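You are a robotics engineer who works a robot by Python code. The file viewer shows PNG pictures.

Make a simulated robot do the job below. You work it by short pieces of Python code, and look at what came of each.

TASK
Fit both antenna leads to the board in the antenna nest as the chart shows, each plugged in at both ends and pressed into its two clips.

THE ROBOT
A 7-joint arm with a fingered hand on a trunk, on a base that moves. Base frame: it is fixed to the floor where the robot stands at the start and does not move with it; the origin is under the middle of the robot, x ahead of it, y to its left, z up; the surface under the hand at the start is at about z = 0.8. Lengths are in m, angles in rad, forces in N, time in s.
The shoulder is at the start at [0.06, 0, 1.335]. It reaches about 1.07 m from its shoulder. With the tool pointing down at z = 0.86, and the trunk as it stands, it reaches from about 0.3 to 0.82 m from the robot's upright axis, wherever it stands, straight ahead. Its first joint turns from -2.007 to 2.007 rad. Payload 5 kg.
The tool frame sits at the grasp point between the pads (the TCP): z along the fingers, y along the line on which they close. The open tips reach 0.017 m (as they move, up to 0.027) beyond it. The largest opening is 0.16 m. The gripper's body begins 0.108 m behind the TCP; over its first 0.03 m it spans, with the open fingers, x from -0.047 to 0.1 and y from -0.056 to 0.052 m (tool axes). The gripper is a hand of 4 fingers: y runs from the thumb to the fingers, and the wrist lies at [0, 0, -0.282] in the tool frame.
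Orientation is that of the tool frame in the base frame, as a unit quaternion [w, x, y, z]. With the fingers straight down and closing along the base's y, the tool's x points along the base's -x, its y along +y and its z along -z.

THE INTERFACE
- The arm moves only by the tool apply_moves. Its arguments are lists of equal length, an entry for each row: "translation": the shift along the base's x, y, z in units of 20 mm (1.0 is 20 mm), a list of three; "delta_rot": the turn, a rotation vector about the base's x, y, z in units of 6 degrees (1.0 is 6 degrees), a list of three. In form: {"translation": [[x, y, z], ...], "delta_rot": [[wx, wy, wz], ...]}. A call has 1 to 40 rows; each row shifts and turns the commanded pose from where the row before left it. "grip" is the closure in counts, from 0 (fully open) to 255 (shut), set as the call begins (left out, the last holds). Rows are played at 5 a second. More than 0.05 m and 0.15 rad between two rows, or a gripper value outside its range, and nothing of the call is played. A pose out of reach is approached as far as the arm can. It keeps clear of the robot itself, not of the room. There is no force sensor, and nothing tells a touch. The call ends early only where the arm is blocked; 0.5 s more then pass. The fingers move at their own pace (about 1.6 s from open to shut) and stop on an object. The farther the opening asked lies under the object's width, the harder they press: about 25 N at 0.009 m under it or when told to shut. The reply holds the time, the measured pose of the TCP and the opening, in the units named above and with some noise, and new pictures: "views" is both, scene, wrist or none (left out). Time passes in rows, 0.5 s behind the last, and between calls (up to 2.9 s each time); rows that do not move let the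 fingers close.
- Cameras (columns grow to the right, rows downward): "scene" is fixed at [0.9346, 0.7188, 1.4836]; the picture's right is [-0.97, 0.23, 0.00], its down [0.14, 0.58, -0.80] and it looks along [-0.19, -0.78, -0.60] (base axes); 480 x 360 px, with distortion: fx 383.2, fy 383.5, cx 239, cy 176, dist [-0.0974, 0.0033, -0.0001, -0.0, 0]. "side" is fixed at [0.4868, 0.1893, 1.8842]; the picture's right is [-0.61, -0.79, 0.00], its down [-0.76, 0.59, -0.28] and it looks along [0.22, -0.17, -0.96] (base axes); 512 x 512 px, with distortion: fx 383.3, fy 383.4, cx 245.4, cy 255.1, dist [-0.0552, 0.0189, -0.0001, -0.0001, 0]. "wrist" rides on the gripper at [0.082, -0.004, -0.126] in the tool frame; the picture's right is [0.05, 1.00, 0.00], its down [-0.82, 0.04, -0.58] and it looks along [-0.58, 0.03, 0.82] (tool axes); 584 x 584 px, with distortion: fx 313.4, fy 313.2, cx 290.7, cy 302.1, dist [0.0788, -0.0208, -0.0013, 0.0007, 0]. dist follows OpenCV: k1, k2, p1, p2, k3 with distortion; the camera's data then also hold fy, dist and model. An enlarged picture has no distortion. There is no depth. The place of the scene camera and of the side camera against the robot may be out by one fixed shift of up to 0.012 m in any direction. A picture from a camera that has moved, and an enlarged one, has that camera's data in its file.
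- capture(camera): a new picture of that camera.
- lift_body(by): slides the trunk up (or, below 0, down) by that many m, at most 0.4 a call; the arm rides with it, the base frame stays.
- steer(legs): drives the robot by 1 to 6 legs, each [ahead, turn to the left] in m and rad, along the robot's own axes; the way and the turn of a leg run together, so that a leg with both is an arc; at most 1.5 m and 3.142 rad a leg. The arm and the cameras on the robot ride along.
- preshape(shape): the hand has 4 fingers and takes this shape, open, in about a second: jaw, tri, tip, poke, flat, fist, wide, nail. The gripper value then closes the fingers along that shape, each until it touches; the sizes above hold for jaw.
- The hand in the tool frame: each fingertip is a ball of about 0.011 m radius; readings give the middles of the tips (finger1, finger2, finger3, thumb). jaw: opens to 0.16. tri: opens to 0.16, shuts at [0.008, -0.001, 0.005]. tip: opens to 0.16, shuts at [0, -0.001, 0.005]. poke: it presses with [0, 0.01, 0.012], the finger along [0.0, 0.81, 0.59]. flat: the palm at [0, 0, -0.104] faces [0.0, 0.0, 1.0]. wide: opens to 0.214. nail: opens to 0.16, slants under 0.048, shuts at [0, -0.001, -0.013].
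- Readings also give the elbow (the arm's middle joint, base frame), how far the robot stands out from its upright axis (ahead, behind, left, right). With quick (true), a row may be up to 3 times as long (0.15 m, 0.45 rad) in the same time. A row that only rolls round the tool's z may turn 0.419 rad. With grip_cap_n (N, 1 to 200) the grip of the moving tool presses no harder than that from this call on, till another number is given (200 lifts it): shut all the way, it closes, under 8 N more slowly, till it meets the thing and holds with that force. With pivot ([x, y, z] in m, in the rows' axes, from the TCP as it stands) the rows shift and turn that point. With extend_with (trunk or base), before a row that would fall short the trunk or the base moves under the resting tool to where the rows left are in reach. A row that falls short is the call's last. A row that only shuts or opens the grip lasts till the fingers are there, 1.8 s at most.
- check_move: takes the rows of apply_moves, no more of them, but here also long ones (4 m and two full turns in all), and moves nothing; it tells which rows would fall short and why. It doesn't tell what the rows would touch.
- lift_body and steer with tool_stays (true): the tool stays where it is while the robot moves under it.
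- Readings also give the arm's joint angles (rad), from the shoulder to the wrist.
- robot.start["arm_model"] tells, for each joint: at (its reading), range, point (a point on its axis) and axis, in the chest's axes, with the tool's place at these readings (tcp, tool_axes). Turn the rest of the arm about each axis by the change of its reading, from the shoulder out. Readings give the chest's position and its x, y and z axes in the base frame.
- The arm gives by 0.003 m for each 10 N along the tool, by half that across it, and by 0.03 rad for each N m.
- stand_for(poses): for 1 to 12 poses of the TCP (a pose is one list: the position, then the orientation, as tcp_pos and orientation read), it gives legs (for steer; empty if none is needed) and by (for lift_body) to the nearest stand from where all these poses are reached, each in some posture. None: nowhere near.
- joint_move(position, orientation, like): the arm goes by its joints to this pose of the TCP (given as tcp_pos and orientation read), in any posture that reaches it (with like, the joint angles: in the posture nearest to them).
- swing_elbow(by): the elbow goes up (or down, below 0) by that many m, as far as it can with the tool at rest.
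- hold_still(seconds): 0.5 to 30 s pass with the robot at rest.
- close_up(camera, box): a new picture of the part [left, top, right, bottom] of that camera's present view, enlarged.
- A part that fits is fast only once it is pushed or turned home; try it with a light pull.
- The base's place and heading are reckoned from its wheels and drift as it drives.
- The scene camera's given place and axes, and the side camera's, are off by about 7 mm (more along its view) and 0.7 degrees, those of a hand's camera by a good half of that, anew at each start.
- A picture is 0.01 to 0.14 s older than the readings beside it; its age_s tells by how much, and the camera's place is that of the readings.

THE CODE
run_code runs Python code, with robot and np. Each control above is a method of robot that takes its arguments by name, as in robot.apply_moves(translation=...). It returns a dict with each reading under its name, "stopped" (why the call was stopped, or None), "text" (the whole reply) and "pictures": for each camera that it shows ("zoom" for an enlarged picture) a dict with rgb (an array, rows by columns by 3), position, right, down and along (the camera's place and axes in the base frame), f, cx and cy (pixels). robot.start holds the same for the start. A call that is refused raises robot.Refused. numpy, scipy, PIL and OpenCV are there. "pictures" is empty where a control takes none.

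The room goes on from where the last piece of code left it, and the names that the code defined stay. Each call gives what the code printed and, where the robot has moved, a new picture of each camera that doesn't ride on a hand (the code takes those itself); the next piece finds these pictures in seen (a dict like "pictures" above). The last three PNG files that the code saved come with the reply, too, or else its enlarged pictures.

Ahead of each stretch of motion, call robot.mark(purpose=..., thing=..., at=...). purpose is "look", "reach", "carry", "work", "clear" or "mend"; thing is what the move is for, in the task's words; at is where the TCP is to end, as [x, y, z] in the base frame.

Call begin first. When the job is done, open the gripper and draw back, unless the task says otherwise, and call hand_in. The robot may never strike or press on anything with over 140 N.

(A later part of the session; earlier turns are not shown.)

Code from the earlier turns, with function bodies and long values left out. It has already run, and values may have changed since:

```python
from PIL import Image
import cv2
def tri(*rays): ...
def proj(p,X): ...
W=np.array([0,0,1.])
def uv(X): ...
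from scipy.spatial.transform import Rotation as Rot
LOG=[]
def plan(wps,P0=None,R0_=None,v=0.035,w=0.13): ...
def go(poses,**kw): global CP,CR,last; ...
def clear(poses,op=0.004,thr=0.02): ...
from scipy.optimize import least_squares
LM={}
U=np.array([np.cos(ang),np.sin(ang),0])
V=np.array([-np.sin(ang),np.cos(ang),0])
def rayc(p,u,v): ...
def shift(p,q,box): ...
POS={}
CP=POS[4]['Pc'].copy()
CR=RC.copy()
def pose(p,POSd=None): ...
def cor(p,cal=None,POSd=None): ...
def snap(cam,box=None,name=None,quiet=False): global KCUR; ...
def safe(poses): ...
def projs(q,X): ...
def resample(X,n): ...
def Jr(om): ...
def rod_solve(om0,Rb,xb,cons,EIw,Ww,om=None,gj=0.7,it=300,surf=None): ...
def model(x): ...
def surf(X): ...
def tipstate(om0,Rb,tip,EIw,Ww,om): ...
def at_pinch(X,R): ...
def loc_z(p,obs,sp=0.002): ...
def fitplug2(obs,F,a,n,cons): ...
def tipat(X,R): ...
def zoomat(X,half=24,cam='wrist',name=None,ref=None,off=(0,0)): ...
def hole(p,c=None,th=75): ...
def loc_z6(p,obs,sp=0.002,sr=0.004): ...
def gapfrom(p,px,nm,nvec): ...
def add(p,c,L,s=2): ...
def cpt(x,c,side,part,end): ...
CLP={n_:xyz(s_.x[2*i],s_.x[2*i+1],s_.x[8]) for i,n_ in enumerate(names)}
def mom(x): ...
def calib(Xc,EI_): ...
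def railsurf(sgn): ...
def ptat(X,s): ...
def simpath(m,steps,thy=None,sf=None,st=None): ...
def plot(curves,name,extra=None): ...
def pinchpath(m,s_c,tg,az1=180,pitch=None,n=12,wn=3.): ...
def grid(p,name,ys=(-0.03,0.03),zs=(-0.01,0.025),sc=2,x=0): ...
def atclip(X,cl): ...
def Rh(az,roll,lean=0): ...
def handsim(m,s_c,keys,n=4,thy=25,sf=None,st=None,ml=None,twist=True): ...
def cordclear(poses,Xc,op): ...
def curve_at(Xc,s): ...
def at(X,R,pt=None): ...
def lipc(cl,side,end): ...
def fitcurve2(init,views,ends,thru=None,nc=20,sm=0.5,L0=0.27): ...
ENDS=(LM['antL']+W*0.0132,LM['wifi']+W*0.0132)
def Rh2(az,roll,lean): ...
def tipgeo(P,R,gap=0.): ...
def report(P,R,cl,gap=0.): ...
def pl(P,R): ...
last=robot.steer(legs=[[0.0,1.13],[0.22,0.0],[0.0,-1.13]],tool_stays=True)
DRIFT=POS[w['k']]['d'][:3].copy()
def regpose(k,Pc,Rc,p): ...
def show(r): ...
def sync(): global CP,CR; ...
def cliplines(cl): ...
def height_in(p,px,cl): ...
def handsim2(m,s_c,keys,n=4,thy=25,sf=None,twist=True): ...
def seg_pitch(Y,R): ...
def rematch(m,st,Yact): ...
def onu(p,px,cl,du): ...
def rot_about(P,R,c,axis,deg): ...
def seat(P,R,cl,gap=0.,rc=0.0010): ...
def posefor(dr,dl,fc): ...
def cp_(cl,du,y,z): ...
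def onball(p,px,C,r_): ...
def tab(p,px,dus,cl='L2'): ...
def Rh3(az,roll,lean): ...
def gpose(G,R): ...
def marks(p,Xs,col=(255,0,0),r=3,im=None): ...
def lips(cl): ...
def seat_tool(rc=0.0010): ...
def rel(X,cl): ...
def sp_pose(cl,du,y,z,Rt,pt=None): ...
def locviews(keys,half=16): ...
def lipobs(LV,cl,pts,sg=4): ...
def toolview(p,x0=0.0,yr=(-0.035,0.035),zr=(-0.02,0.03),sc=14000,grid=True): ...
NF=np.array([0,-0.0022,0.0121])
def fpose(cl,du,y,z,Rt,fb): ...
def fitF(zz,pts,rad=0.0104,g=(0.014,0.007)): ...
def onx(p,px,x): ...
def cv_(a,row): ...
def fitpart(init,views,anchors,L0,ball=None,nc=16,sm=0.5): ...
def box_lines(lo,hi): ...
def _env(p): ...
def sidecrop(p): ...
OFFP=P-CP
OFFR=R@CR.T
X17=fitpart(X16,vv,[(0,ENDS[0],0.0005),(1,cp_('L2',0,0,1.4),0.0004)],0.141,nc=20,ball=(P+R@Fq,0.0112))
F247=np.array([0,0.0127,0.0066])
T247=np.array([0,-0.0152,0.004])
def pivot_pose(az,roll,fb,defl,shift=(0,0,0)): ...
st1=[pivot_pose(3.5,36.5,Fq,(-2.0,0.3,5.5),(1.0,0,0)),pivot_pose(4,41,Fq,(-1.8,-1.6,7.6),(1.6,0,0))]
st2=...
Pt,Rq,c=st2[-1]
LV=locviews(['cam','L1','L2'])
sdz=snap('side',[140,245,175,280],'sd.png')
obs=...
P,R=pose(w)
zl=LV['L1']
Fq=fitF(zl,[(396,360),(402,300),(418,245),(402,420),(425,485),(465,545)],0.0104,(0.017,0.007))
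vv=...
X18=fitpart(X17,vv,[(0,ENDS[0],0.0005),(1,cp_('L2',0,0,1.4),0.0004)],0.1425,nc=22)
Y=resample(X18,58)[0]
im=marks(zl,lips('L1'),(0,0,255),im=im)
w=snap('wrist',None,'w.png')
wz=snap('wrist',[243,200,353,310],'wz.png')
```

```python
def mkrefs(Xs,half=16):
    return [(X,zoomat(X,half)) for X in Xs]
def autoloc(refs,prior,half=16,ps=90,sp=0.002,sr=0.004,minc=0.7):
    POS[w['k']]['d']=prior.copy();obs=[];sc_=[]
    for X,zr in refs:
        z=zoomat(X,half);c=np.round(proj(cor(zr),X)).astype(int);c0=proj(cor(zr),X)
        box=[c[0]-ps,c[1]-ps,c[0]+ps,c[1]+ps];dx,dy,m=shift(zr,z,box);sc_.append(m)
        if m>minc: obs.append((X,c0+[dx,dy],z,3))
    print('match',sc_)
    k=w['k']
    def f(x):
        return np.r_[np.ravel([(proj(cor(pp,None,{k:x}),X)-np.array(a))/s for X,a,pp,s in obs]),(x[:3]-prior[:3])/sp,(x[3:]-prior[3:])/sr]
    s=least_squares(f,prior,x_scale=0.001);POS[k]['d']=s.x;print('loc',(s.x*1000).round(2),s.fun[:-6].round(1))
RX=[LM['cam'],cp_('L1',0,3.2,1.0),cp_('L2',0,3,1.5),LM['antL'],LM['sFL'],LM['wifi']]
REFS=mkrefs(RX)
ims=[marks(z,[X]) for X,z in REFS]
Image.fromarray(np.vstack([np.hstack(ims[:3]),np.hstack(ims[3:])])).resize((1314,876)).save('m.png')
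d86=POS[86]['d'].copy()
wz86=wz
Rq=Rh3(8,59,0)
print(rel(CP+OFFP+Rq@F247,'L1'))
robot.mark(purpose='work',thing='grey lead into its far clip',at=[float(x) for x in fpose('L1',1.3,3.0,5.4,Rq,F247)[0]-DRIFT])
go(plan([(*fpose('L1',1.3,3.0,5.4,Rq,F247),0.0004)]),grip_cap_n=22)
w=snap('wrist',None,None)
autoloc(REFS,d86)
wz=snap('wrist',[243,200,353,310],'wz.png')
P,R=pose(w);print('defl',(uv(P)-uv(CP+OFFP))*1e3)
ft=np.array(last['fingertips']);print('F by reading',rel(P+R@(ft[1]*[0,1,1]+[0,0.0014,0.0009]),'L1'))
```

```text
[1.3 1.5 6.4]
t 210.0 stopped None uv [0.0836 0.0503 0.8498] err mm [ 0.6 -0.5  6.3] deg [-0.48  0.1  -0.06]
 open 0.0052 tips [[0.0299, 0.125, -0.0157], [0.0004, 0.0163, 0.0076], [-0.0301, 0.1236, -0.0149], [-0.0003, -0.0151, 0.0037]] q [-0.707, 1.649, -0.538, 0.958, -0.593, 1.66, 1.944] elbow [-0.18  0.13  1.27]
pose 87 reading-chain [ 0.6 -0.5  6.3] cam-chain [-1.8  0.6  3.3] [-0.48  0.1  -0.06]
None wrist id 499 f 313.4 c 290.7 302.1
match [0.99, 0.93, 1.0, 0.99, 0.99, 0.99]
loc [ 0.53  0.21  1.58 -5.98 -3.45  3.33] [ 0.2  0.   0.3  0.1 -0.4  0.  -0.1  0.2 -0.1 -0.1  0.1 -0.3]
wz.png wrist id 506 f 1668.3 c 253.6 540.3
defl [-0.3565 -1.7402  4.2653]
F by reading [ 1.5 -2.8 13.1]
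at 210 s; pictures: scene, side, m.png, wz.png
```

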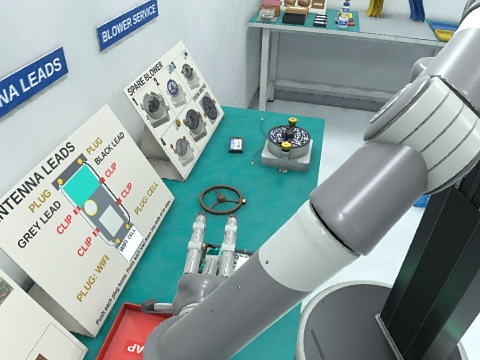

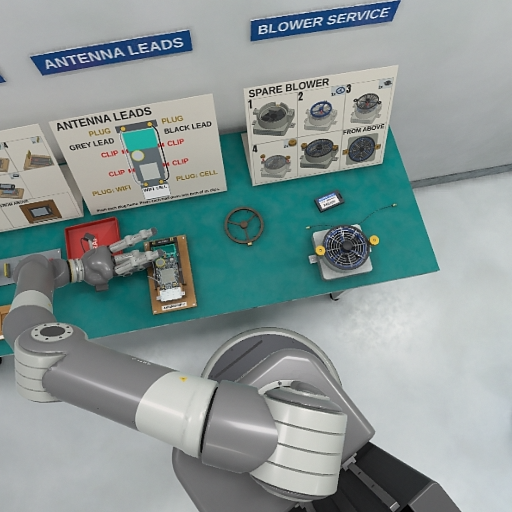

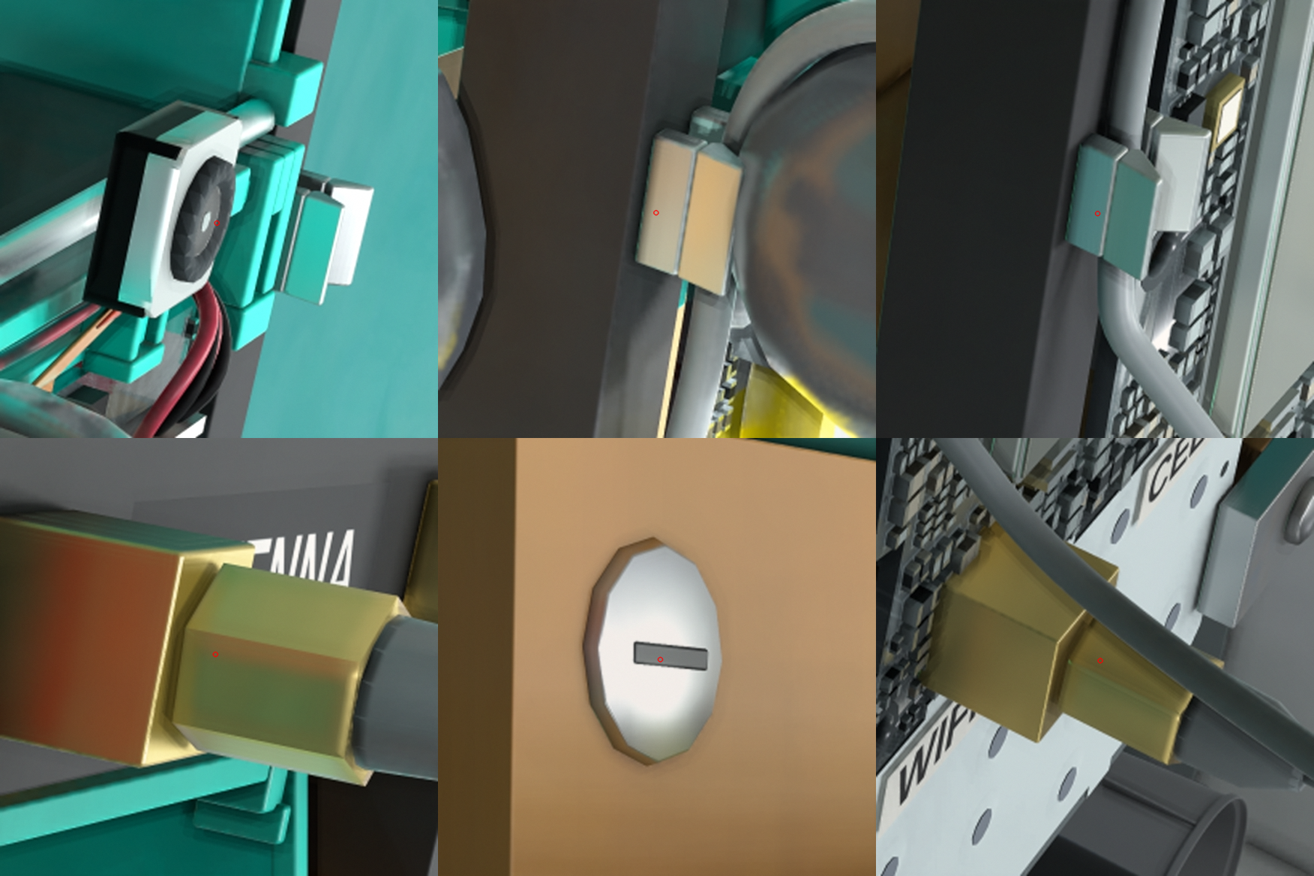

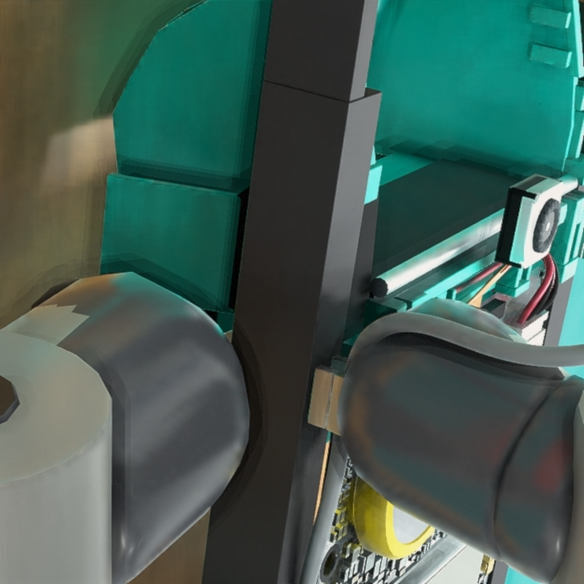

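```python
zl=zoomat(cp_('L1',0,0,3),20)
Image.fromarray(np.hstack([marks(zl,lips('L1')),marks(zoomat(cp_('L1',0,0,3),20,ref=w),[cp_('L1',d,0,z) for d in(-8,-5,5) for z in (1.1,3.1)])])).save('m.png')
def balloverlay(p,c,rad=0.0104,im=None,col=(0,255,0)):
    q=cor(p);P,R=pose(p);C=P+R@c;o=q['position'];d=C-o;D=np.linalg.norm(d);d/=D
    a=np.cross(d,[0,0,1.]);a/=np.linalg.norm(a);b=np.cross(d,a);rr=rad*np.sqrt(1-(rad/D)**2);C2=C-d*rad**2/D
    return marks(p,[C2+rr*(np.cos(t)*a+np.sin(t)*b) for t in np.arange(36)*np.pi/18],col=col,r=1,im=im)
im=np.hstack([balloverlay(wz86,np.array([0,0.0187,0.0089])),balloverlay(wz,np.array([0,0.0172,0.0083]))])
Image.fromarray(im).save('b.png')
```

```text
at 210 s; pictures: m.png, b.png
```

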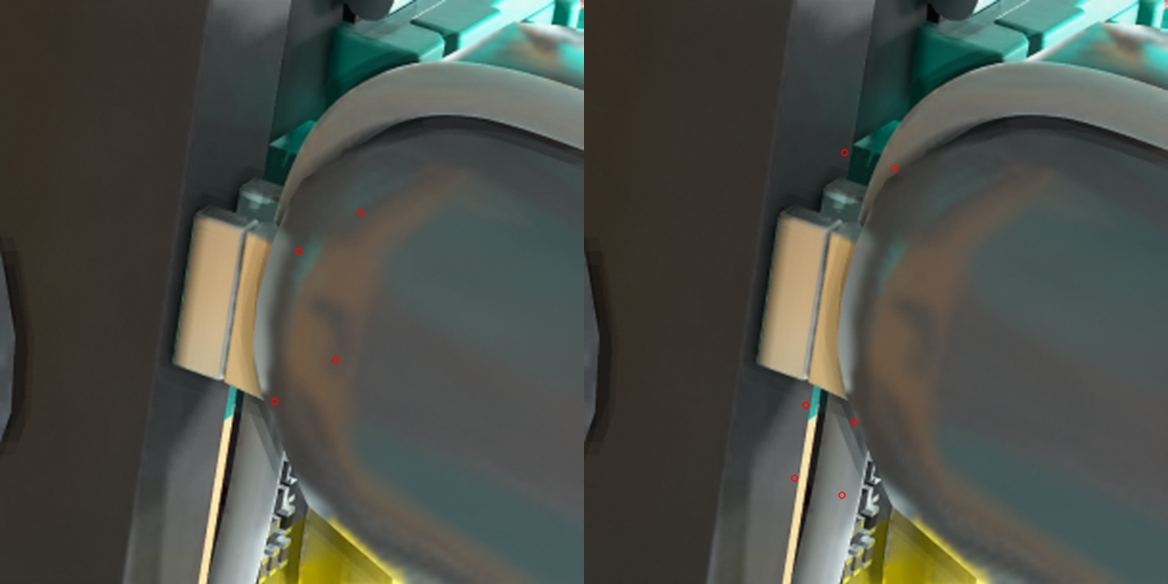

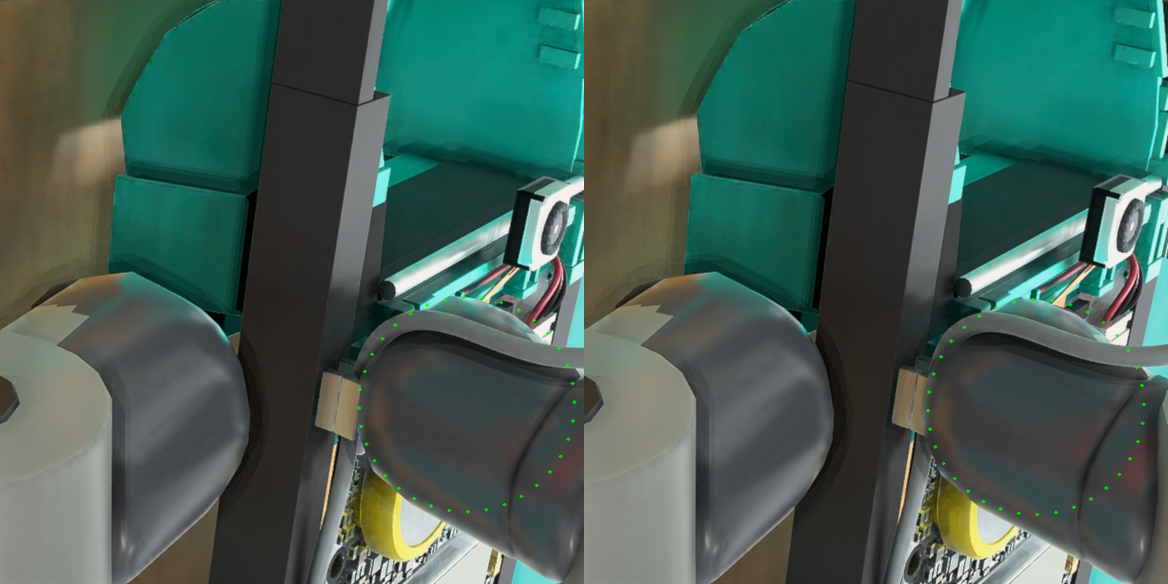

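```python
d87=POS[w['k']]['d'].copy()
go(plan([(*fpose('L1',1.3,4.2,4.7,Rq,F247),0.0003)]),grip_cap_n=30)
w=snap('wrist',None,None)
autoloc(REFS,d87)
wz=snap('wrist',[243,200,353,310],None)
P,R=pose(w);print('defl',(uv(P)-uv(CP+OFFP))*1e3)
ft=np.array(last['fingertips']);fc=ft[1]*[0,1,1]+[0,0.0011,0.0008];print('F by reading',rel(P+R@fc,'L1'))
zl=zoomat(cp_('L1',0,0,3),20)
Image.fromarray(np.hstack([balloverlay(wz,fc),marks(zl,[cp_('L1',d,0,z) for d in(-8,-5,5) for z in (1.1,3.1)])])).save('m.png')
```

```text
t 211.1 stopped None uv [0.0823 0.0503 0.8492] err mm [-1.2 -1.   6.4] deg [-0.54  0.32  0.09]
 open 0.0052 tips [[0.0299, 0.125, -0.0157], [0.0003, 0.0147, 0.0074], [-0.0301, 0.1236, -0.0149], [-0.0003, -0.0151, 0.0037]] q [-0.705, 1.653, -0.538, 0.951, -0.595, 1.669, 1.941] elbow [-0.18  0.13  1.26]
pose 88 reading-chain [-1.2 -1.   6.4] cam-chain [-3.2  0.7  4.9] [-0.54  0.32  0.09]
None wrist id 509 f 313.4 c 290.7 302.1
match [0.99, 0.76, 0.99, 0.99, 0.99, 0.99]
loc [  0.9    3.12   6.38  27.86 -52.14  42.65] [ -3.7  -4.2  30.1  41.4 -11.1 -19.1 -19.6 -14.    5.8  -5.9  -3.    1.9]
None wrist id 516 f 1668.3 c 253.6 540.3
defl [-1.8754  0.6647  9.3855]
F by reading [ 0.1  1.6 15.3]
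at 211 s; pictures: scene, side, m.png
```

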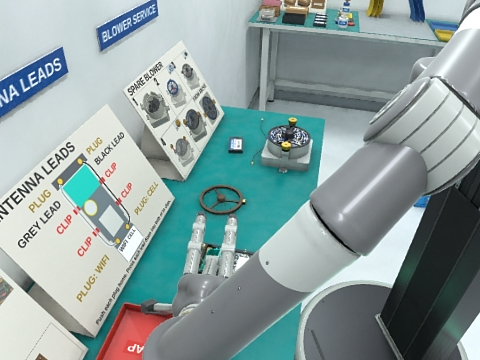

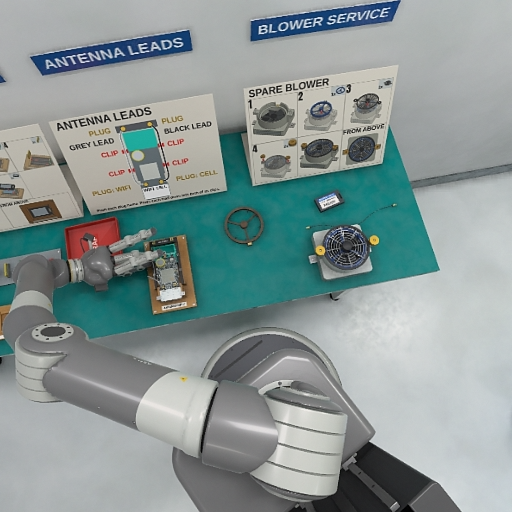

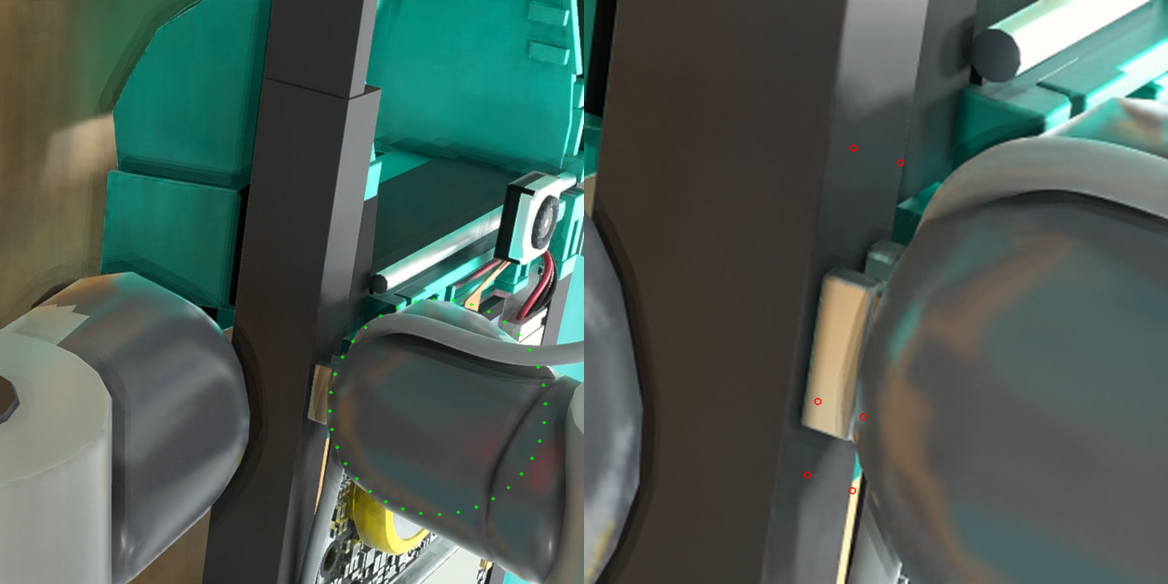

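```python
REFS=[r for i,r in enumerate(REFS) if i!=1]
autoloc(REFS,d87)
P,R=pose(w);print('defl',(uv(P)-uv(CP+OFFP))*1e3)
print('F by reading',rel(P+R@fc,'L1'))
zl=zoomat(cp_('L1',0,0,3),24)
Image.fromarray(np.hstack([balloverlay(wz,fc),marks(zl,[cp_('L1',d,0,z) for d in(-12,-8,-5,5) for z in (1.1,3.1)])])).save('m.png')
z2=zoomat(cp_('L1',-20,0,3),45,name='z2.png')
```

```text
match [0.99, 0.99, 0.99, 1.0, 0.99]
loc [ 0.9  -0.    2.33 -8.06 -4.95  3.  ] [ 0.3 -0.1 -0.1 -0.  -0.2  0.5  0.  -0.3  0.1 -0.1]
defl [-0.45   -2.114   5.3386]
F by reading [ 1.2 -0.8 12. ]
at 211 s; pictures: m.png, z2.png
```

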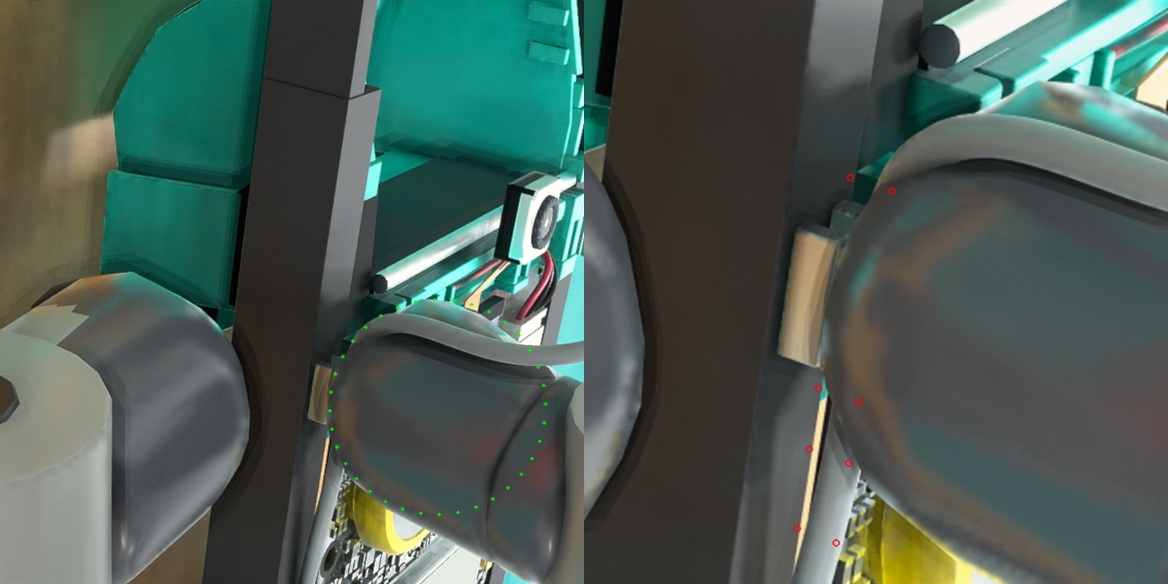

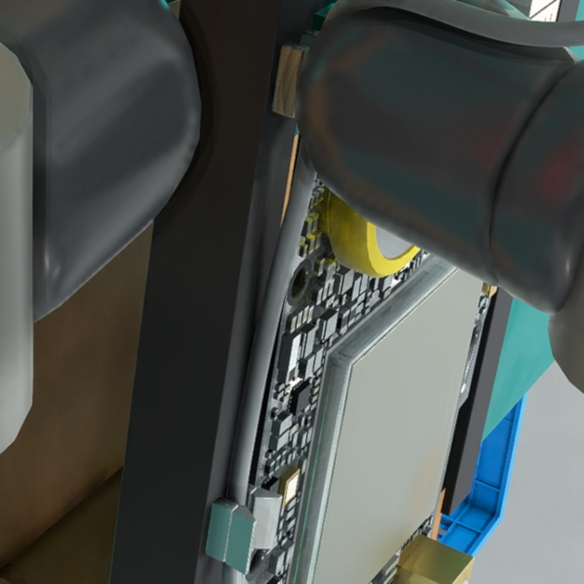

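```python
def unwarp(p,cl='L1',y=0,dus=(-16,12),zs=(-2,12),sc=30):
    q=cor(p);nu=int((dus[1]-dus[0])*sc);nz=int((zs[1]-zs[0])*sc)
    du,zz=np.meshgrid(dus[0]+np.arange(nu)/sc,zs[1]-np.arange(nz)/sc)
    X=CLP[cl]+du[...,None]*U*1e-3+y*V*1e-3+zz[...,None]*W*1e-3
    px=projs(q,X.reshape(-1,3)).reshape(nz,nu,2).astype(np.float32)
    im=cv2.remap(p['rgb'],px[...,0],px[...,1],cv2.INTER_CUBIC)
    for z_ in (0,1.1,2.5,4.5):
        r_=int((zs[1]-z_)*sc);im[r_,::6]=(255,0,0)
    for d_ in(-2.95,2.95):
        c_=int((d_-dus[0])*sc);im[::6,c_]=(255,0,0)
    return im
z87=[p for p in LOG if p['k']==87 and p['cam']=='wrist' and p['f']>3000][-1]
zl2=zoomat(cp_('L1',0,0,3),24)
Image.fromarray(np.vstack([unwarp(LV['L1'],zs=(-2,9)),unwarp(z87,zs=(-2,9)),unwarp(zl2,zs=(-2,9))])).save('m.png')
print(shift(zl,zl2,[250,200,400,400]))
```

```text
(np.float32(0.0), np.float32(-0.0), 0.99)
at 211 s; pictures: m.png
```

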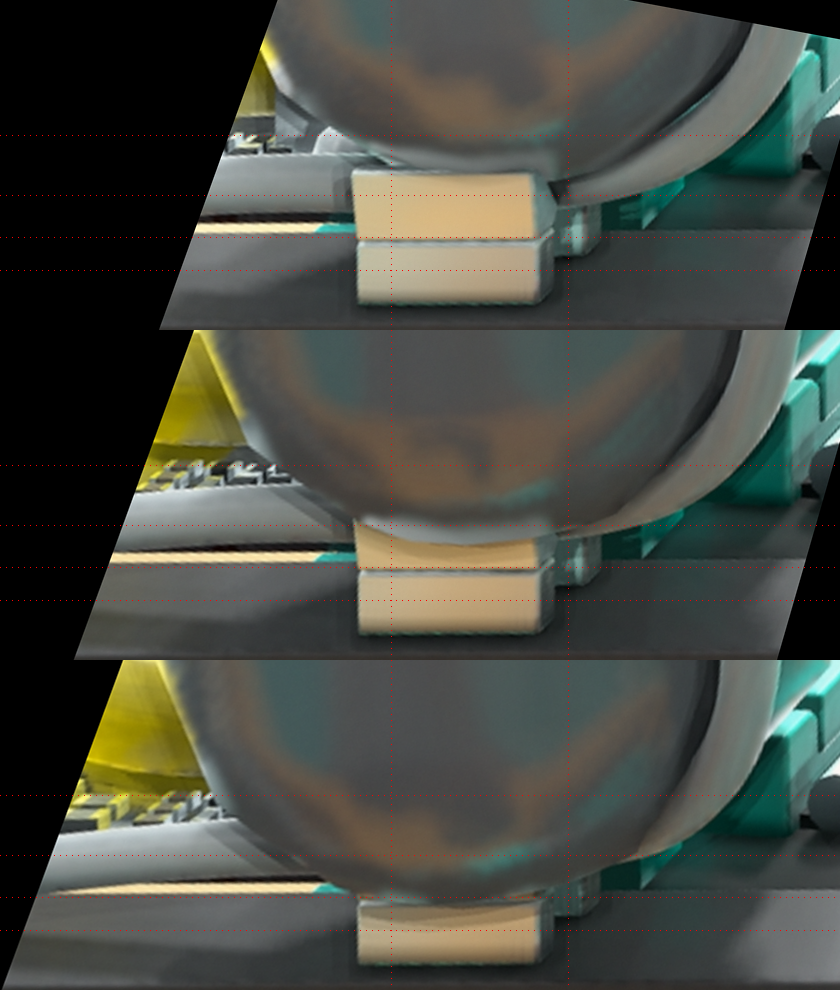

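```python
def after(prior,cl='L1',half=24):
    global w,wz,zl
    w=snap('wrist',None,None,quiet=True)
    autoloc(REFS,prior)
    wz=snap('wrist',[243,200,353,310],None,quiet=True)
    P,R=pose(w);print('defl',((uv(P)-uv(CP+OFFP))*1e3).round(1))
    ft=np.array(last['fingertips']);fc=ft[1]*[0,1,1]+[0,0.0011,0.0008];print('F by reading',rel(P+R@fc,cl))
    zl=zoomat(cp_(cl,0,0,3),half)
    Image.fromarray(np.hstack([balloverlay(wz,fc),zl['rgb']])).save('m.png')
    return fc
z88=zl2;d88=POS[w['k']]['d'].copy()
go(plan([(*fpose('L1',-0.9,4.8,2.7,Rq,F247),0.0004)]),grip_cap_n=42)
fc=after(d88)
Image.fromarray(np.vstack([unwarp(z88,zs=(-2,9)),unwarp(zl,zs=(-2,9))])).save('u.png')
```

```text
t 213.0 stopped None uv [0.082  0.0505 0.8493] err mm [ 0.3 -2.2  8.5] deg [-0.83  0.17  0.2 ]
 open 0.0051 tips [[0.0299, 0.125, -0.0157], [0.0003, 0.0147, 0.0074], [-0.0301, 0.1236, -0.0149], [-0.0003, -0.0151, 0.0037]] q [-0.707, 1.656, -0.539, 0.948, -0.597, 1.672, 1.941] elbow [-0.18  0.13  1.27]
pose 89 reading-chain [ 0.3 -2.2  8.5] cam-chain [-0.7 -0.   7.8] [-0.83  0.17  0.2 ]
match [0.98, 0.99, 0.99, 0.99, 0.98]
loc [ 1.68 -0.98  3.43 -9.31 -4.57  2.86] [ 0.3  0.  -0.1  0.1 -0.2  0.   0.1 -0.1  0.1 -0. ]
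defl [ 1.6 -2.6  7.4]
F by reading [ 1.  -0.6 12.2]
at 213 s; pictures: scene, side, m.png, u.png
```

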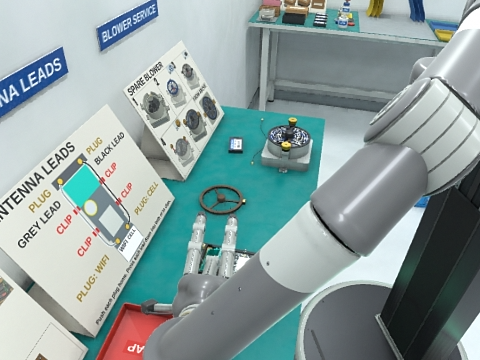

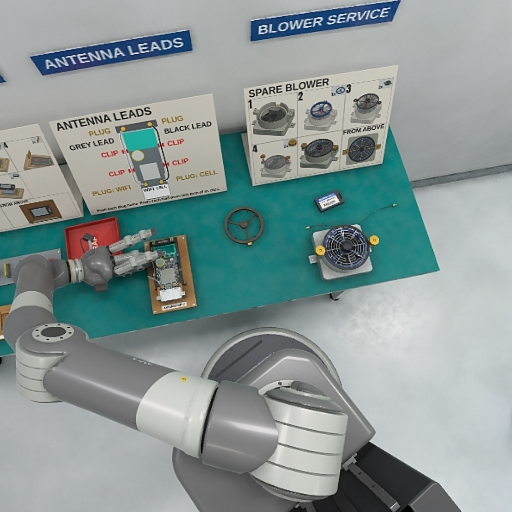

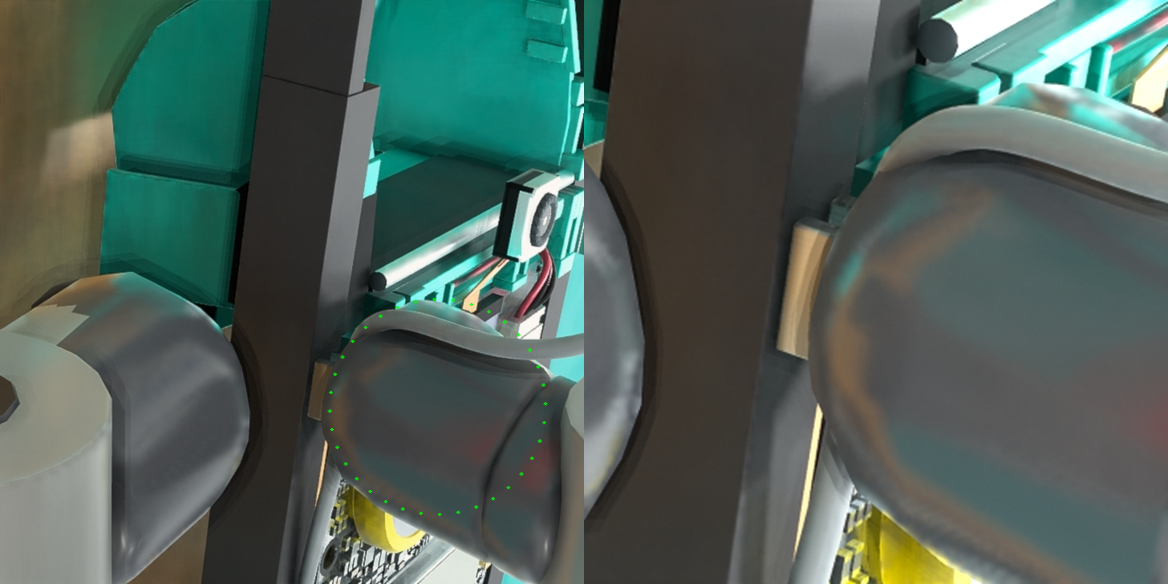

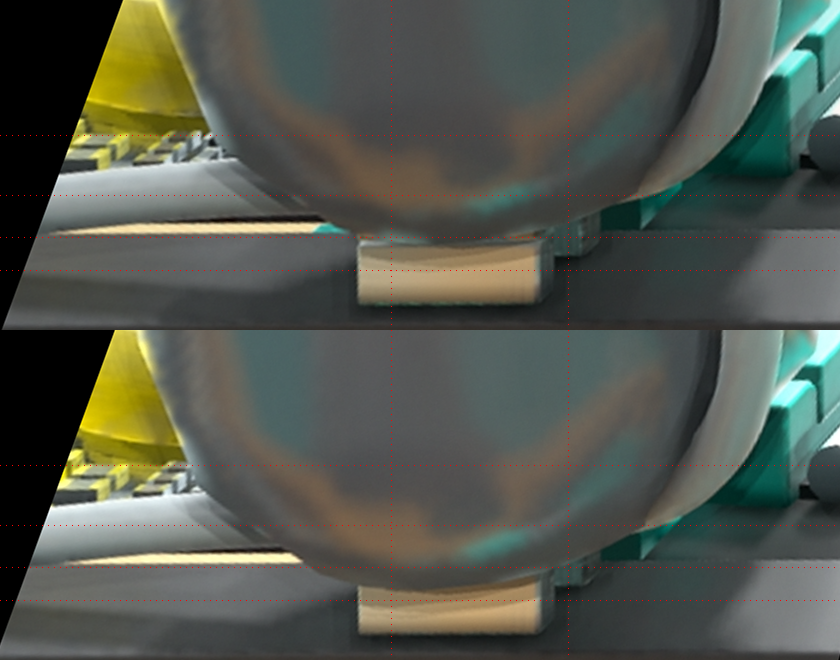

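```python
sd=snap('side',None,None,quiet=True)
c=proj(cor(sd),cp_('L1',0,0,8));print(c)
sdz=snap('side',[c[0]-20,c[1]-20,c[0]+20,c[1]+20],None)
print(sdz['rgb'].shape)
P,R=pose(w)
q=cor(sdz);print('cam rel',rel(q['position'],'L1'))
def ballw(p,C,rad,im=None,col=(0,255,0)):
    q=cor(p);o=q['position'];d=C-o;D=np.linalg.norm(d);d/=D
    a=np.cross(d,[0,1.,0]);a/=np.linalg.norm(a);b=np.cross(d,a)
    return marks(p,[C+rad*(np.cos(t)*a+np.sin(t)*b) for t in np.arange(24)*np.pi/12],col=col,r=1,im=im)
im=marks(sdz,[cp_('L1',d,y,0) for d in range(-50,45,10) for y in(-3.6,3.6)]+lips('L2'),r=1)
im=ballw(sdz,P+R@fc,0.0104,im)
Image.fromarray(cv2.resize(np.hstack([sdz['rgb'],im]),None,fx=1.5,fy=1.5,interpolation=cv2.INTER_CUBIC)).save('s.png')
print('wrist cam rel',rel(cor(w)['position'],'L1'))
```

```text
[151.7722 258.8835]
None side id 535 f 4864.3 c 1445.6 205.8
(512, 512, 3)
cam rel [-330.8 -202.3 1037.9]
wrist cam rel [ 64.4 140.7  64.6]
at 213 s; pictures: s.png
```

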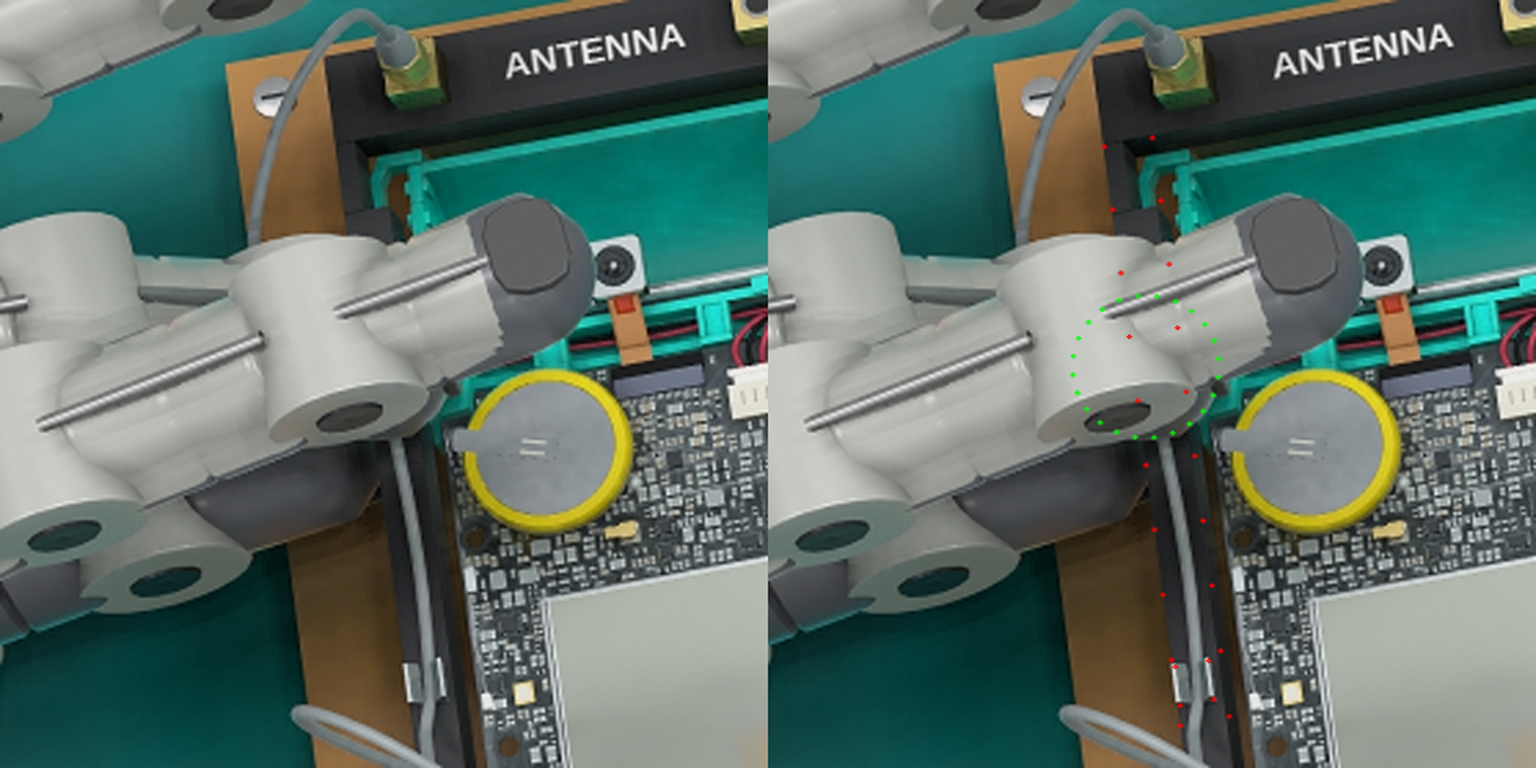

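```python
out=[]
for k in sorted(POS):
    if k<55: continue
    P_,R_=POS[k]['P']+POS[k]['d'][:3],POS[k]['R']
    ids=[(p['id'],int(p['f'])) for p in LOG if p['k']==k and p['cam']=='wrist' and p['f']>1000]
    print(k,POS[k].get('t'),rel(P_,'L2'),round(np.degrees(np.arccos(-R_[2,2]))),bool(np.any(POS[k]['d'])),ids[:8])
```

```text
55 159.2 [-10.2   4.7  15.9] 40 True [(239, 3822)]
56 159.7 [-9.4  4.4 16.2] 40 False [(242, 3822)]
57 160.8 [-5.4  5.4 15.3] 52 True [(244, 3057), (246, 5107), (247, 4611)]
58 162.3 [-8.6 11.3 11.4] 58 True [(249, 4583), (250, 3094)]
59 164.2 [-0.1 11.4 12.1] 52 True [(252, 4583), (255, 3074), (257, 1531)]
60 165.5 [-2.1 15.8  6.1] 57 True [(259, 4583), (260, 1837), (261, 3082)]
61 166.5 [-2.2 10.   6.9] 57 False [(264, 4583), (265, 1837)]
62 167.5 [-1.7 10.7  9.2] 57 True [(267, 4164), (268, 1837)]
63 168.3 [-1.7 11.   6.4] 57 True [(270, 4164), (271, 1837), (273, 1669)]
64 171.3 [ 4.3 27.8 41.1] 27 True [(278, 1668), (279, 1049), (280, 2620), (281, 5107), (282, 5107), (283, 5107), (284, 5107), (285, 5107)]
65 173.5 [-4.9  7.7 21.1] 32 True [(288, 1668), (289, 4164), (290, 5107), (291, 5107), (292, 5107), (293, 5107), (294, 5107), (295, 5107)]
66 175.3 [ 0.3  9.  15.3] 32 True [(302, 1668), (303, 4164), (304, 5107), (305, 5107), (306, 5107), (307, 5107), (308, 5107), (309, 5107)]
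67 176.1 [ 0.2  9.7 13.9] 32 True [(311, 1668), (312, 4164), (313, 5107), (314, 5107), (315, 5107), (316, 5107), (317, 5107), (318, 5107)]
68 177.9 [ 0.8 16.3  3.6] 52 True [(328, 1668), (329, 4164), (330, 5107), (331, 5107), (332, 5107), (333, 5107), (334, 5107), (335, 5107)]
69 178.8 [ 1.5 15.9  3.8] 52 True [(337, 1668), (338, 5107), (339, 5107), (340, 5107), (341, 5107), (342, 5107), (343, 5107)]
70 180.2 [ 6.   8.8 39.4] 38 True [(347, 5107), (348, 5107), (349, 5107), (350, 5107), (351, 5107), (352, 5107), (355, 2035)]
71 182.3 [ 22.3 -74.6  83.6] 20 True [(358, 5107), (359, 5107), (360, 5107), (361, 5107), (362, 5107), (363, 5107), (365, 1863)]
72 184.1 [ 42.4 -80.8  57.4] 19 True [(369, 1863), (371, 5107), (372, 5107), (373, 5107), (374, 5107), (375, 5107), (376, 5107)]
73 185.8 [ 48.3 -79.5  44.6] 19 True [(381, 1863), (383, 5107), (384, 5107), (385, 5107), (386, 5107), (387, 5107), (388, 5107)]
74 187.1 [ 46.5 -85.1  51. ] 19 True [(390, 1863), (392, 5107), (393, 5107), (394, 5107), (395, 5107), (396, 5107), (397, 5107)]
75 188.1 [ 27.3 -65.2  71.8] 20 True [(402, 5107), (403, 5107), (404, 5107), (405, 5107), (406, 5107), (407, 5107)]
76 None [35.  18.4 23.7] 51 True [(411, 5107), (412, 5107), (413, 5107), (414, 5107), (415, 5107), (416, 5107), (417, 1668)]
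77 190.4 [33.7 19.9 23.3] 51 True [(420, 5107), (421, 5107), (422, 5107), (423, 5107), (424, 5107), (425, 5107), (426, 1530)]
78 195.5 [42.4 13.1 12.4] 51 True [(429, 5107), (430, 5107), (431, 5107), (432, 2038)]
79 197.1 [45.1 12.1  1.8] 51 True [(435, 5107), (436, 5107), (437, 5107), (438, 2038)]
80 198.2 [44.8 13.6  1.3] 51 True [(441, 5107), (442, 5107), (443, 5107), (444, 2038)]
81 199.1 [45.4 10.5  5.5] 51 True [(446, 5107), (447, 5107), (448, 5107), (449, 2038)]
82 200.2 [38.1 15.3 20.9] 51 True [(452, 5107), (453, 5107), (454, 5107), (455, 1668)]
83 202.9 [33.3 15.4 38.3] 32 True [(458, 5107), (459, 5107), (460, 5107), (461, 5107), (462, 5107), (463, 5107), (464, 1151)]
84 204.9 [41.7  7.7 20.9] 32 True [(467, 5107), (468, 5107), (469, 5107), (470, 5107), (471, 5107), (472, 5107), (473, 1668)]
85 206.2 [44.1  7.3 16.6] 32 True [(476, 5107), (477, 5107), (478, 5107), (479, 5107), (480, 5107), (481, 5107), (482, 1668)]
86 208.5 [44.6 13.6  1.4] 59 True [(485, 5107), (486, 5107), (487, 5107), (488, 2038), (491, 1668), (493, 5107), (494, 5107), (495, 5107)]
87 210.0 [44.5 13.4  2.2] 59 True [(500, 5107), (501, 5107), (502, 5107), (503, 5107), (504, 5107), (505, 5107), (506, 1668), (507, 4574)]
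88 211.1 [44.4 14.2  2.6] 59 True [(510, 5107), (511, 5107), (512, 5107), (513, 5107), (514, 5107), (515, 5107), (516, 1668), (517, 4574)]
89 213.0 [44.2 14.3  2.7] 59 True [(527, 5107), (528, 5107), (529, 5107), (530, 5107), (531, 5107), (532, 1668), (533, 3822)]
at 213 s; pictures: none, as the robot has not moved
```

```python
def best(k,cl):
    c=[p for p in LOG if p['k']==k and p['cam']=='wrist' and p['f']>1500]
    def sc_(p):
        a=np.array([proj(cor(p),cp_(cl,d,0,2)) for d in(-9,9)]);ins=np.minimum(a,584-a).min()
        return (min(ins,0),p['f'])
    return max(c,key=sc_)
ims=[]
for k in (67,68,69,70):
    p=best(k,'L2');print(k,p['id'],rel(cor(p)['position'],'L2'));ims.append(unwarp(p,'L2',zs=(-2,9),dus=(-13,13),sc=28))
Image.fromarray(np.vstack([np.hstack(ims[:2]),np.hstack(ims[2:])])).save('u.png')
Image.fromarray(np.hstack([LOG[328]['rgb'],LOG[337]['rgb']])).save('m.png')
```

```text
67 316 [ 81.8  84.7 122.8]
68 333 [ 82.7 123.7  80.2]
69 341 [ 83.6 123.5  80. ]
70 350 [ 87.7  94.8 139.6]
at 213 s; pictures: u.png, m.png
```

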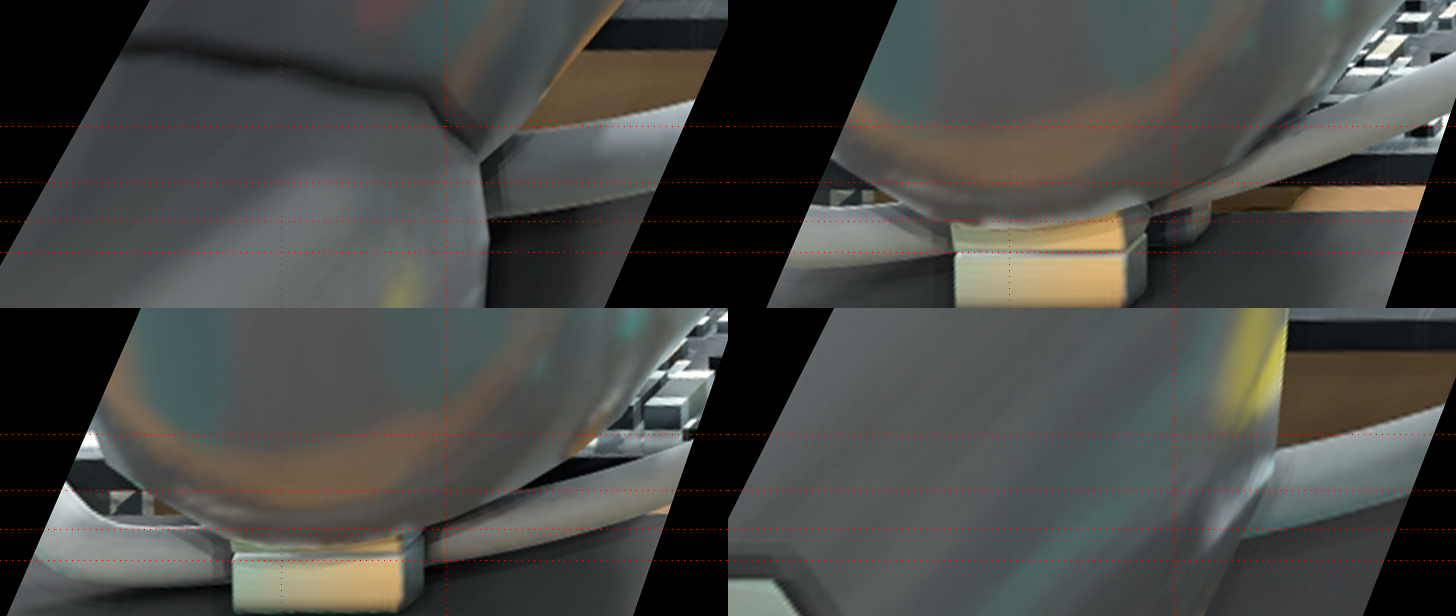

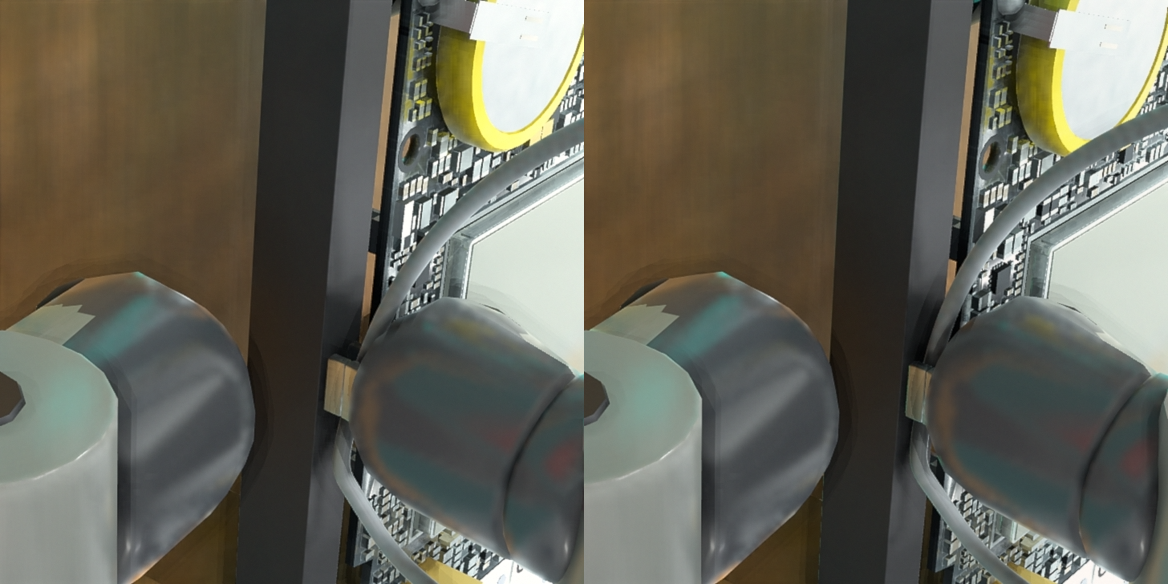

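```python
za=zoomat(cp_('L1',8,-8,2),24)
Image.fromarray(np.hstack([LOG[464]['rgb'],LOG[473]['rgb'],za['rgb']])).save('m.png')
print([rel(cor(p)['position'],'L1') for p in (LOG[464],LOG[473],za)])
```

```text
[array([ 65.8,  93.1, 147.9]), array([ 74.2,  85.3, 130.6]), array([ 64.4, 140.7,  64.6])]
at 213 s; pictures: m.png
```

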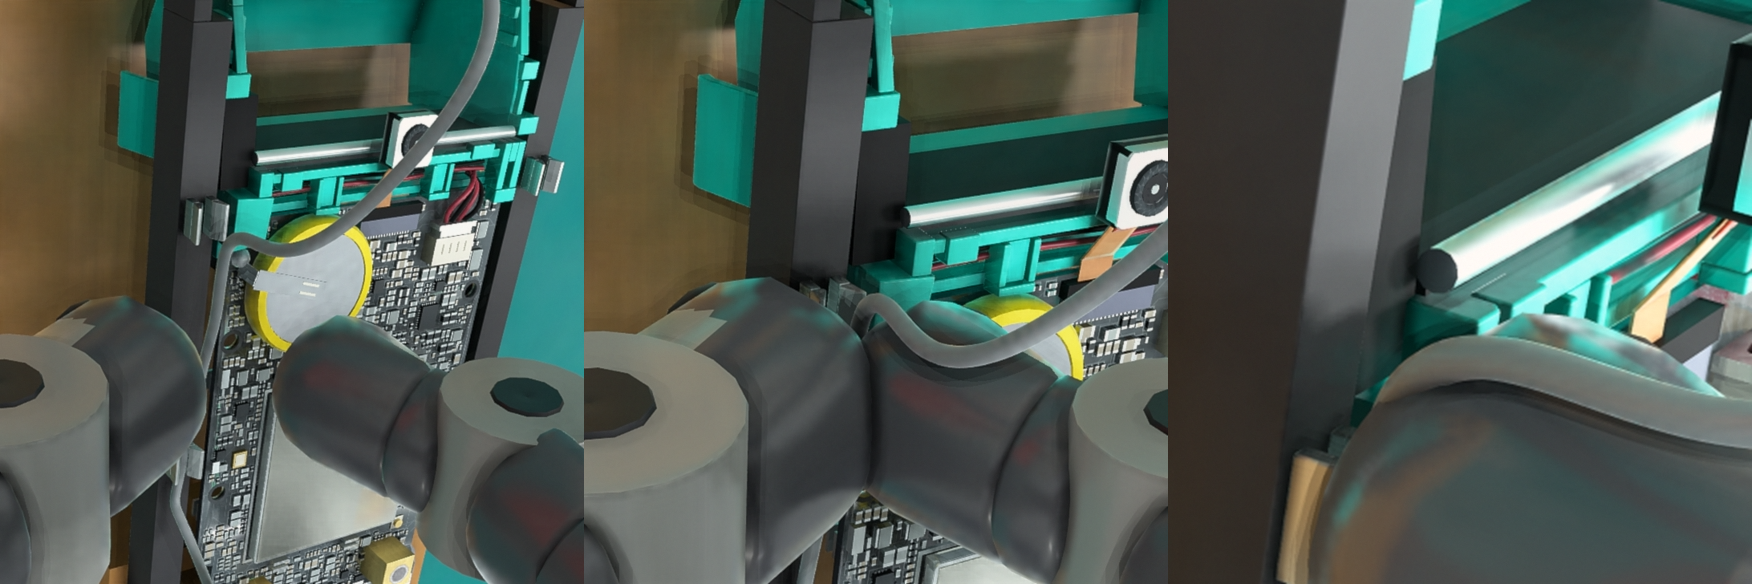

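```python
def T2(*obs,cl='L1'):
    X,e=tri(*[rayc(p,*a) for p,a in obs]);print(rel(X,cl),(np.array(e)*1e3).round(2));return X
A4,A3=LOG[473],LOG[464]
T2((A4,(322,216)),(za,(269,270)),(A3,(254,159)))
T2((A4,(313,230)),(za,(241,298)),(A3,(251,168)))
T2((A4,(329,240)),(za,(259,318)),(A3,(261,175)))
print(rel(P+R@(fc+[0,-0.0006,0]+NF),'L1'))
```

```text
[ 8.3 -9.5  0.2] [0.14 0.01 0.15]
[ 6.5 -9.7 -1. ] [0.13 0.16 0.11]
[  5.1 -11.7  -0.9] [0.09 0.08 0.05]
[ 2.3 -9.6  3.7]
at 213 s; pictures: none, as the robot has not moved
```

```python
def unwarp_top(p,cl='L1',z=0,dus=(-55,5),ys=(-12,12),sc=20):
    q=cor(p);nu=int((dus[1]-dus[0])*sc);ny=int((ys[1]-ys[0])*sc)
    du,yy=np.meshgrid(dus[0]+np.arange(nu)/sc,ys[1]-np.arange(ny)/sc)
    X=CLP[cl]+du[...,None]*U*1e-3+yy[...,None]*V*1e-3+z*W*1e-3
    px=projs(q,X.reshape(-1,3)).reshape(ny,nu,2).astype(np.float32)
    return cv2.remap(p['rgb'],px[...,0],px[...,1],cv2.INTER_CUBIC)
c=proj(cor(sd),cp_('L1',-22,0,2))
ps=[snap('side',[c[0]-16,c[1]-16,c[0]+16,c[1]+16],None,quiet=True) for i in range(6)]
ut=np.mean([unwarp_top(p).astype(float) for p in ps],0)
g=ut.mean(2);ys=12-np.arange(g.shape[0])/20
for du in (-45,-38,-30,-22,-16,-12,-10,-8):
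    col=g[:,int((du+55)*20)-8:int((du+55)*20)+8].mean(1);m=(np.abs(ys)<2.6) if du>-40 else (np.abs(ys)<1.4)
    wt=np.clip(col[m]-0.5*(col[m].max()+np.median(col[(np.abs(ys)<3.2)&(np.abs(ys)>2.4)])),0,None) if du>-40 else col[m]-col[m].min()
    print(du,round((wt*ys[m]).sum()/wt.sum(),2))
im=np.clip(ut*1.5,0,255).astype(np.uint8)
for y in(-3.6,0,3.6): im[int((12-y)*20),::10]=(255,0,0)
Image.fromarray(im).save('u.png')
```

```text
-45 -0.1
-38 -0.23
-30 -0.47
-22 -0.38
-16 -0.08
-12 0.13
-10 0.29
-8 0.42
at 213 s; pictures: u.png
```

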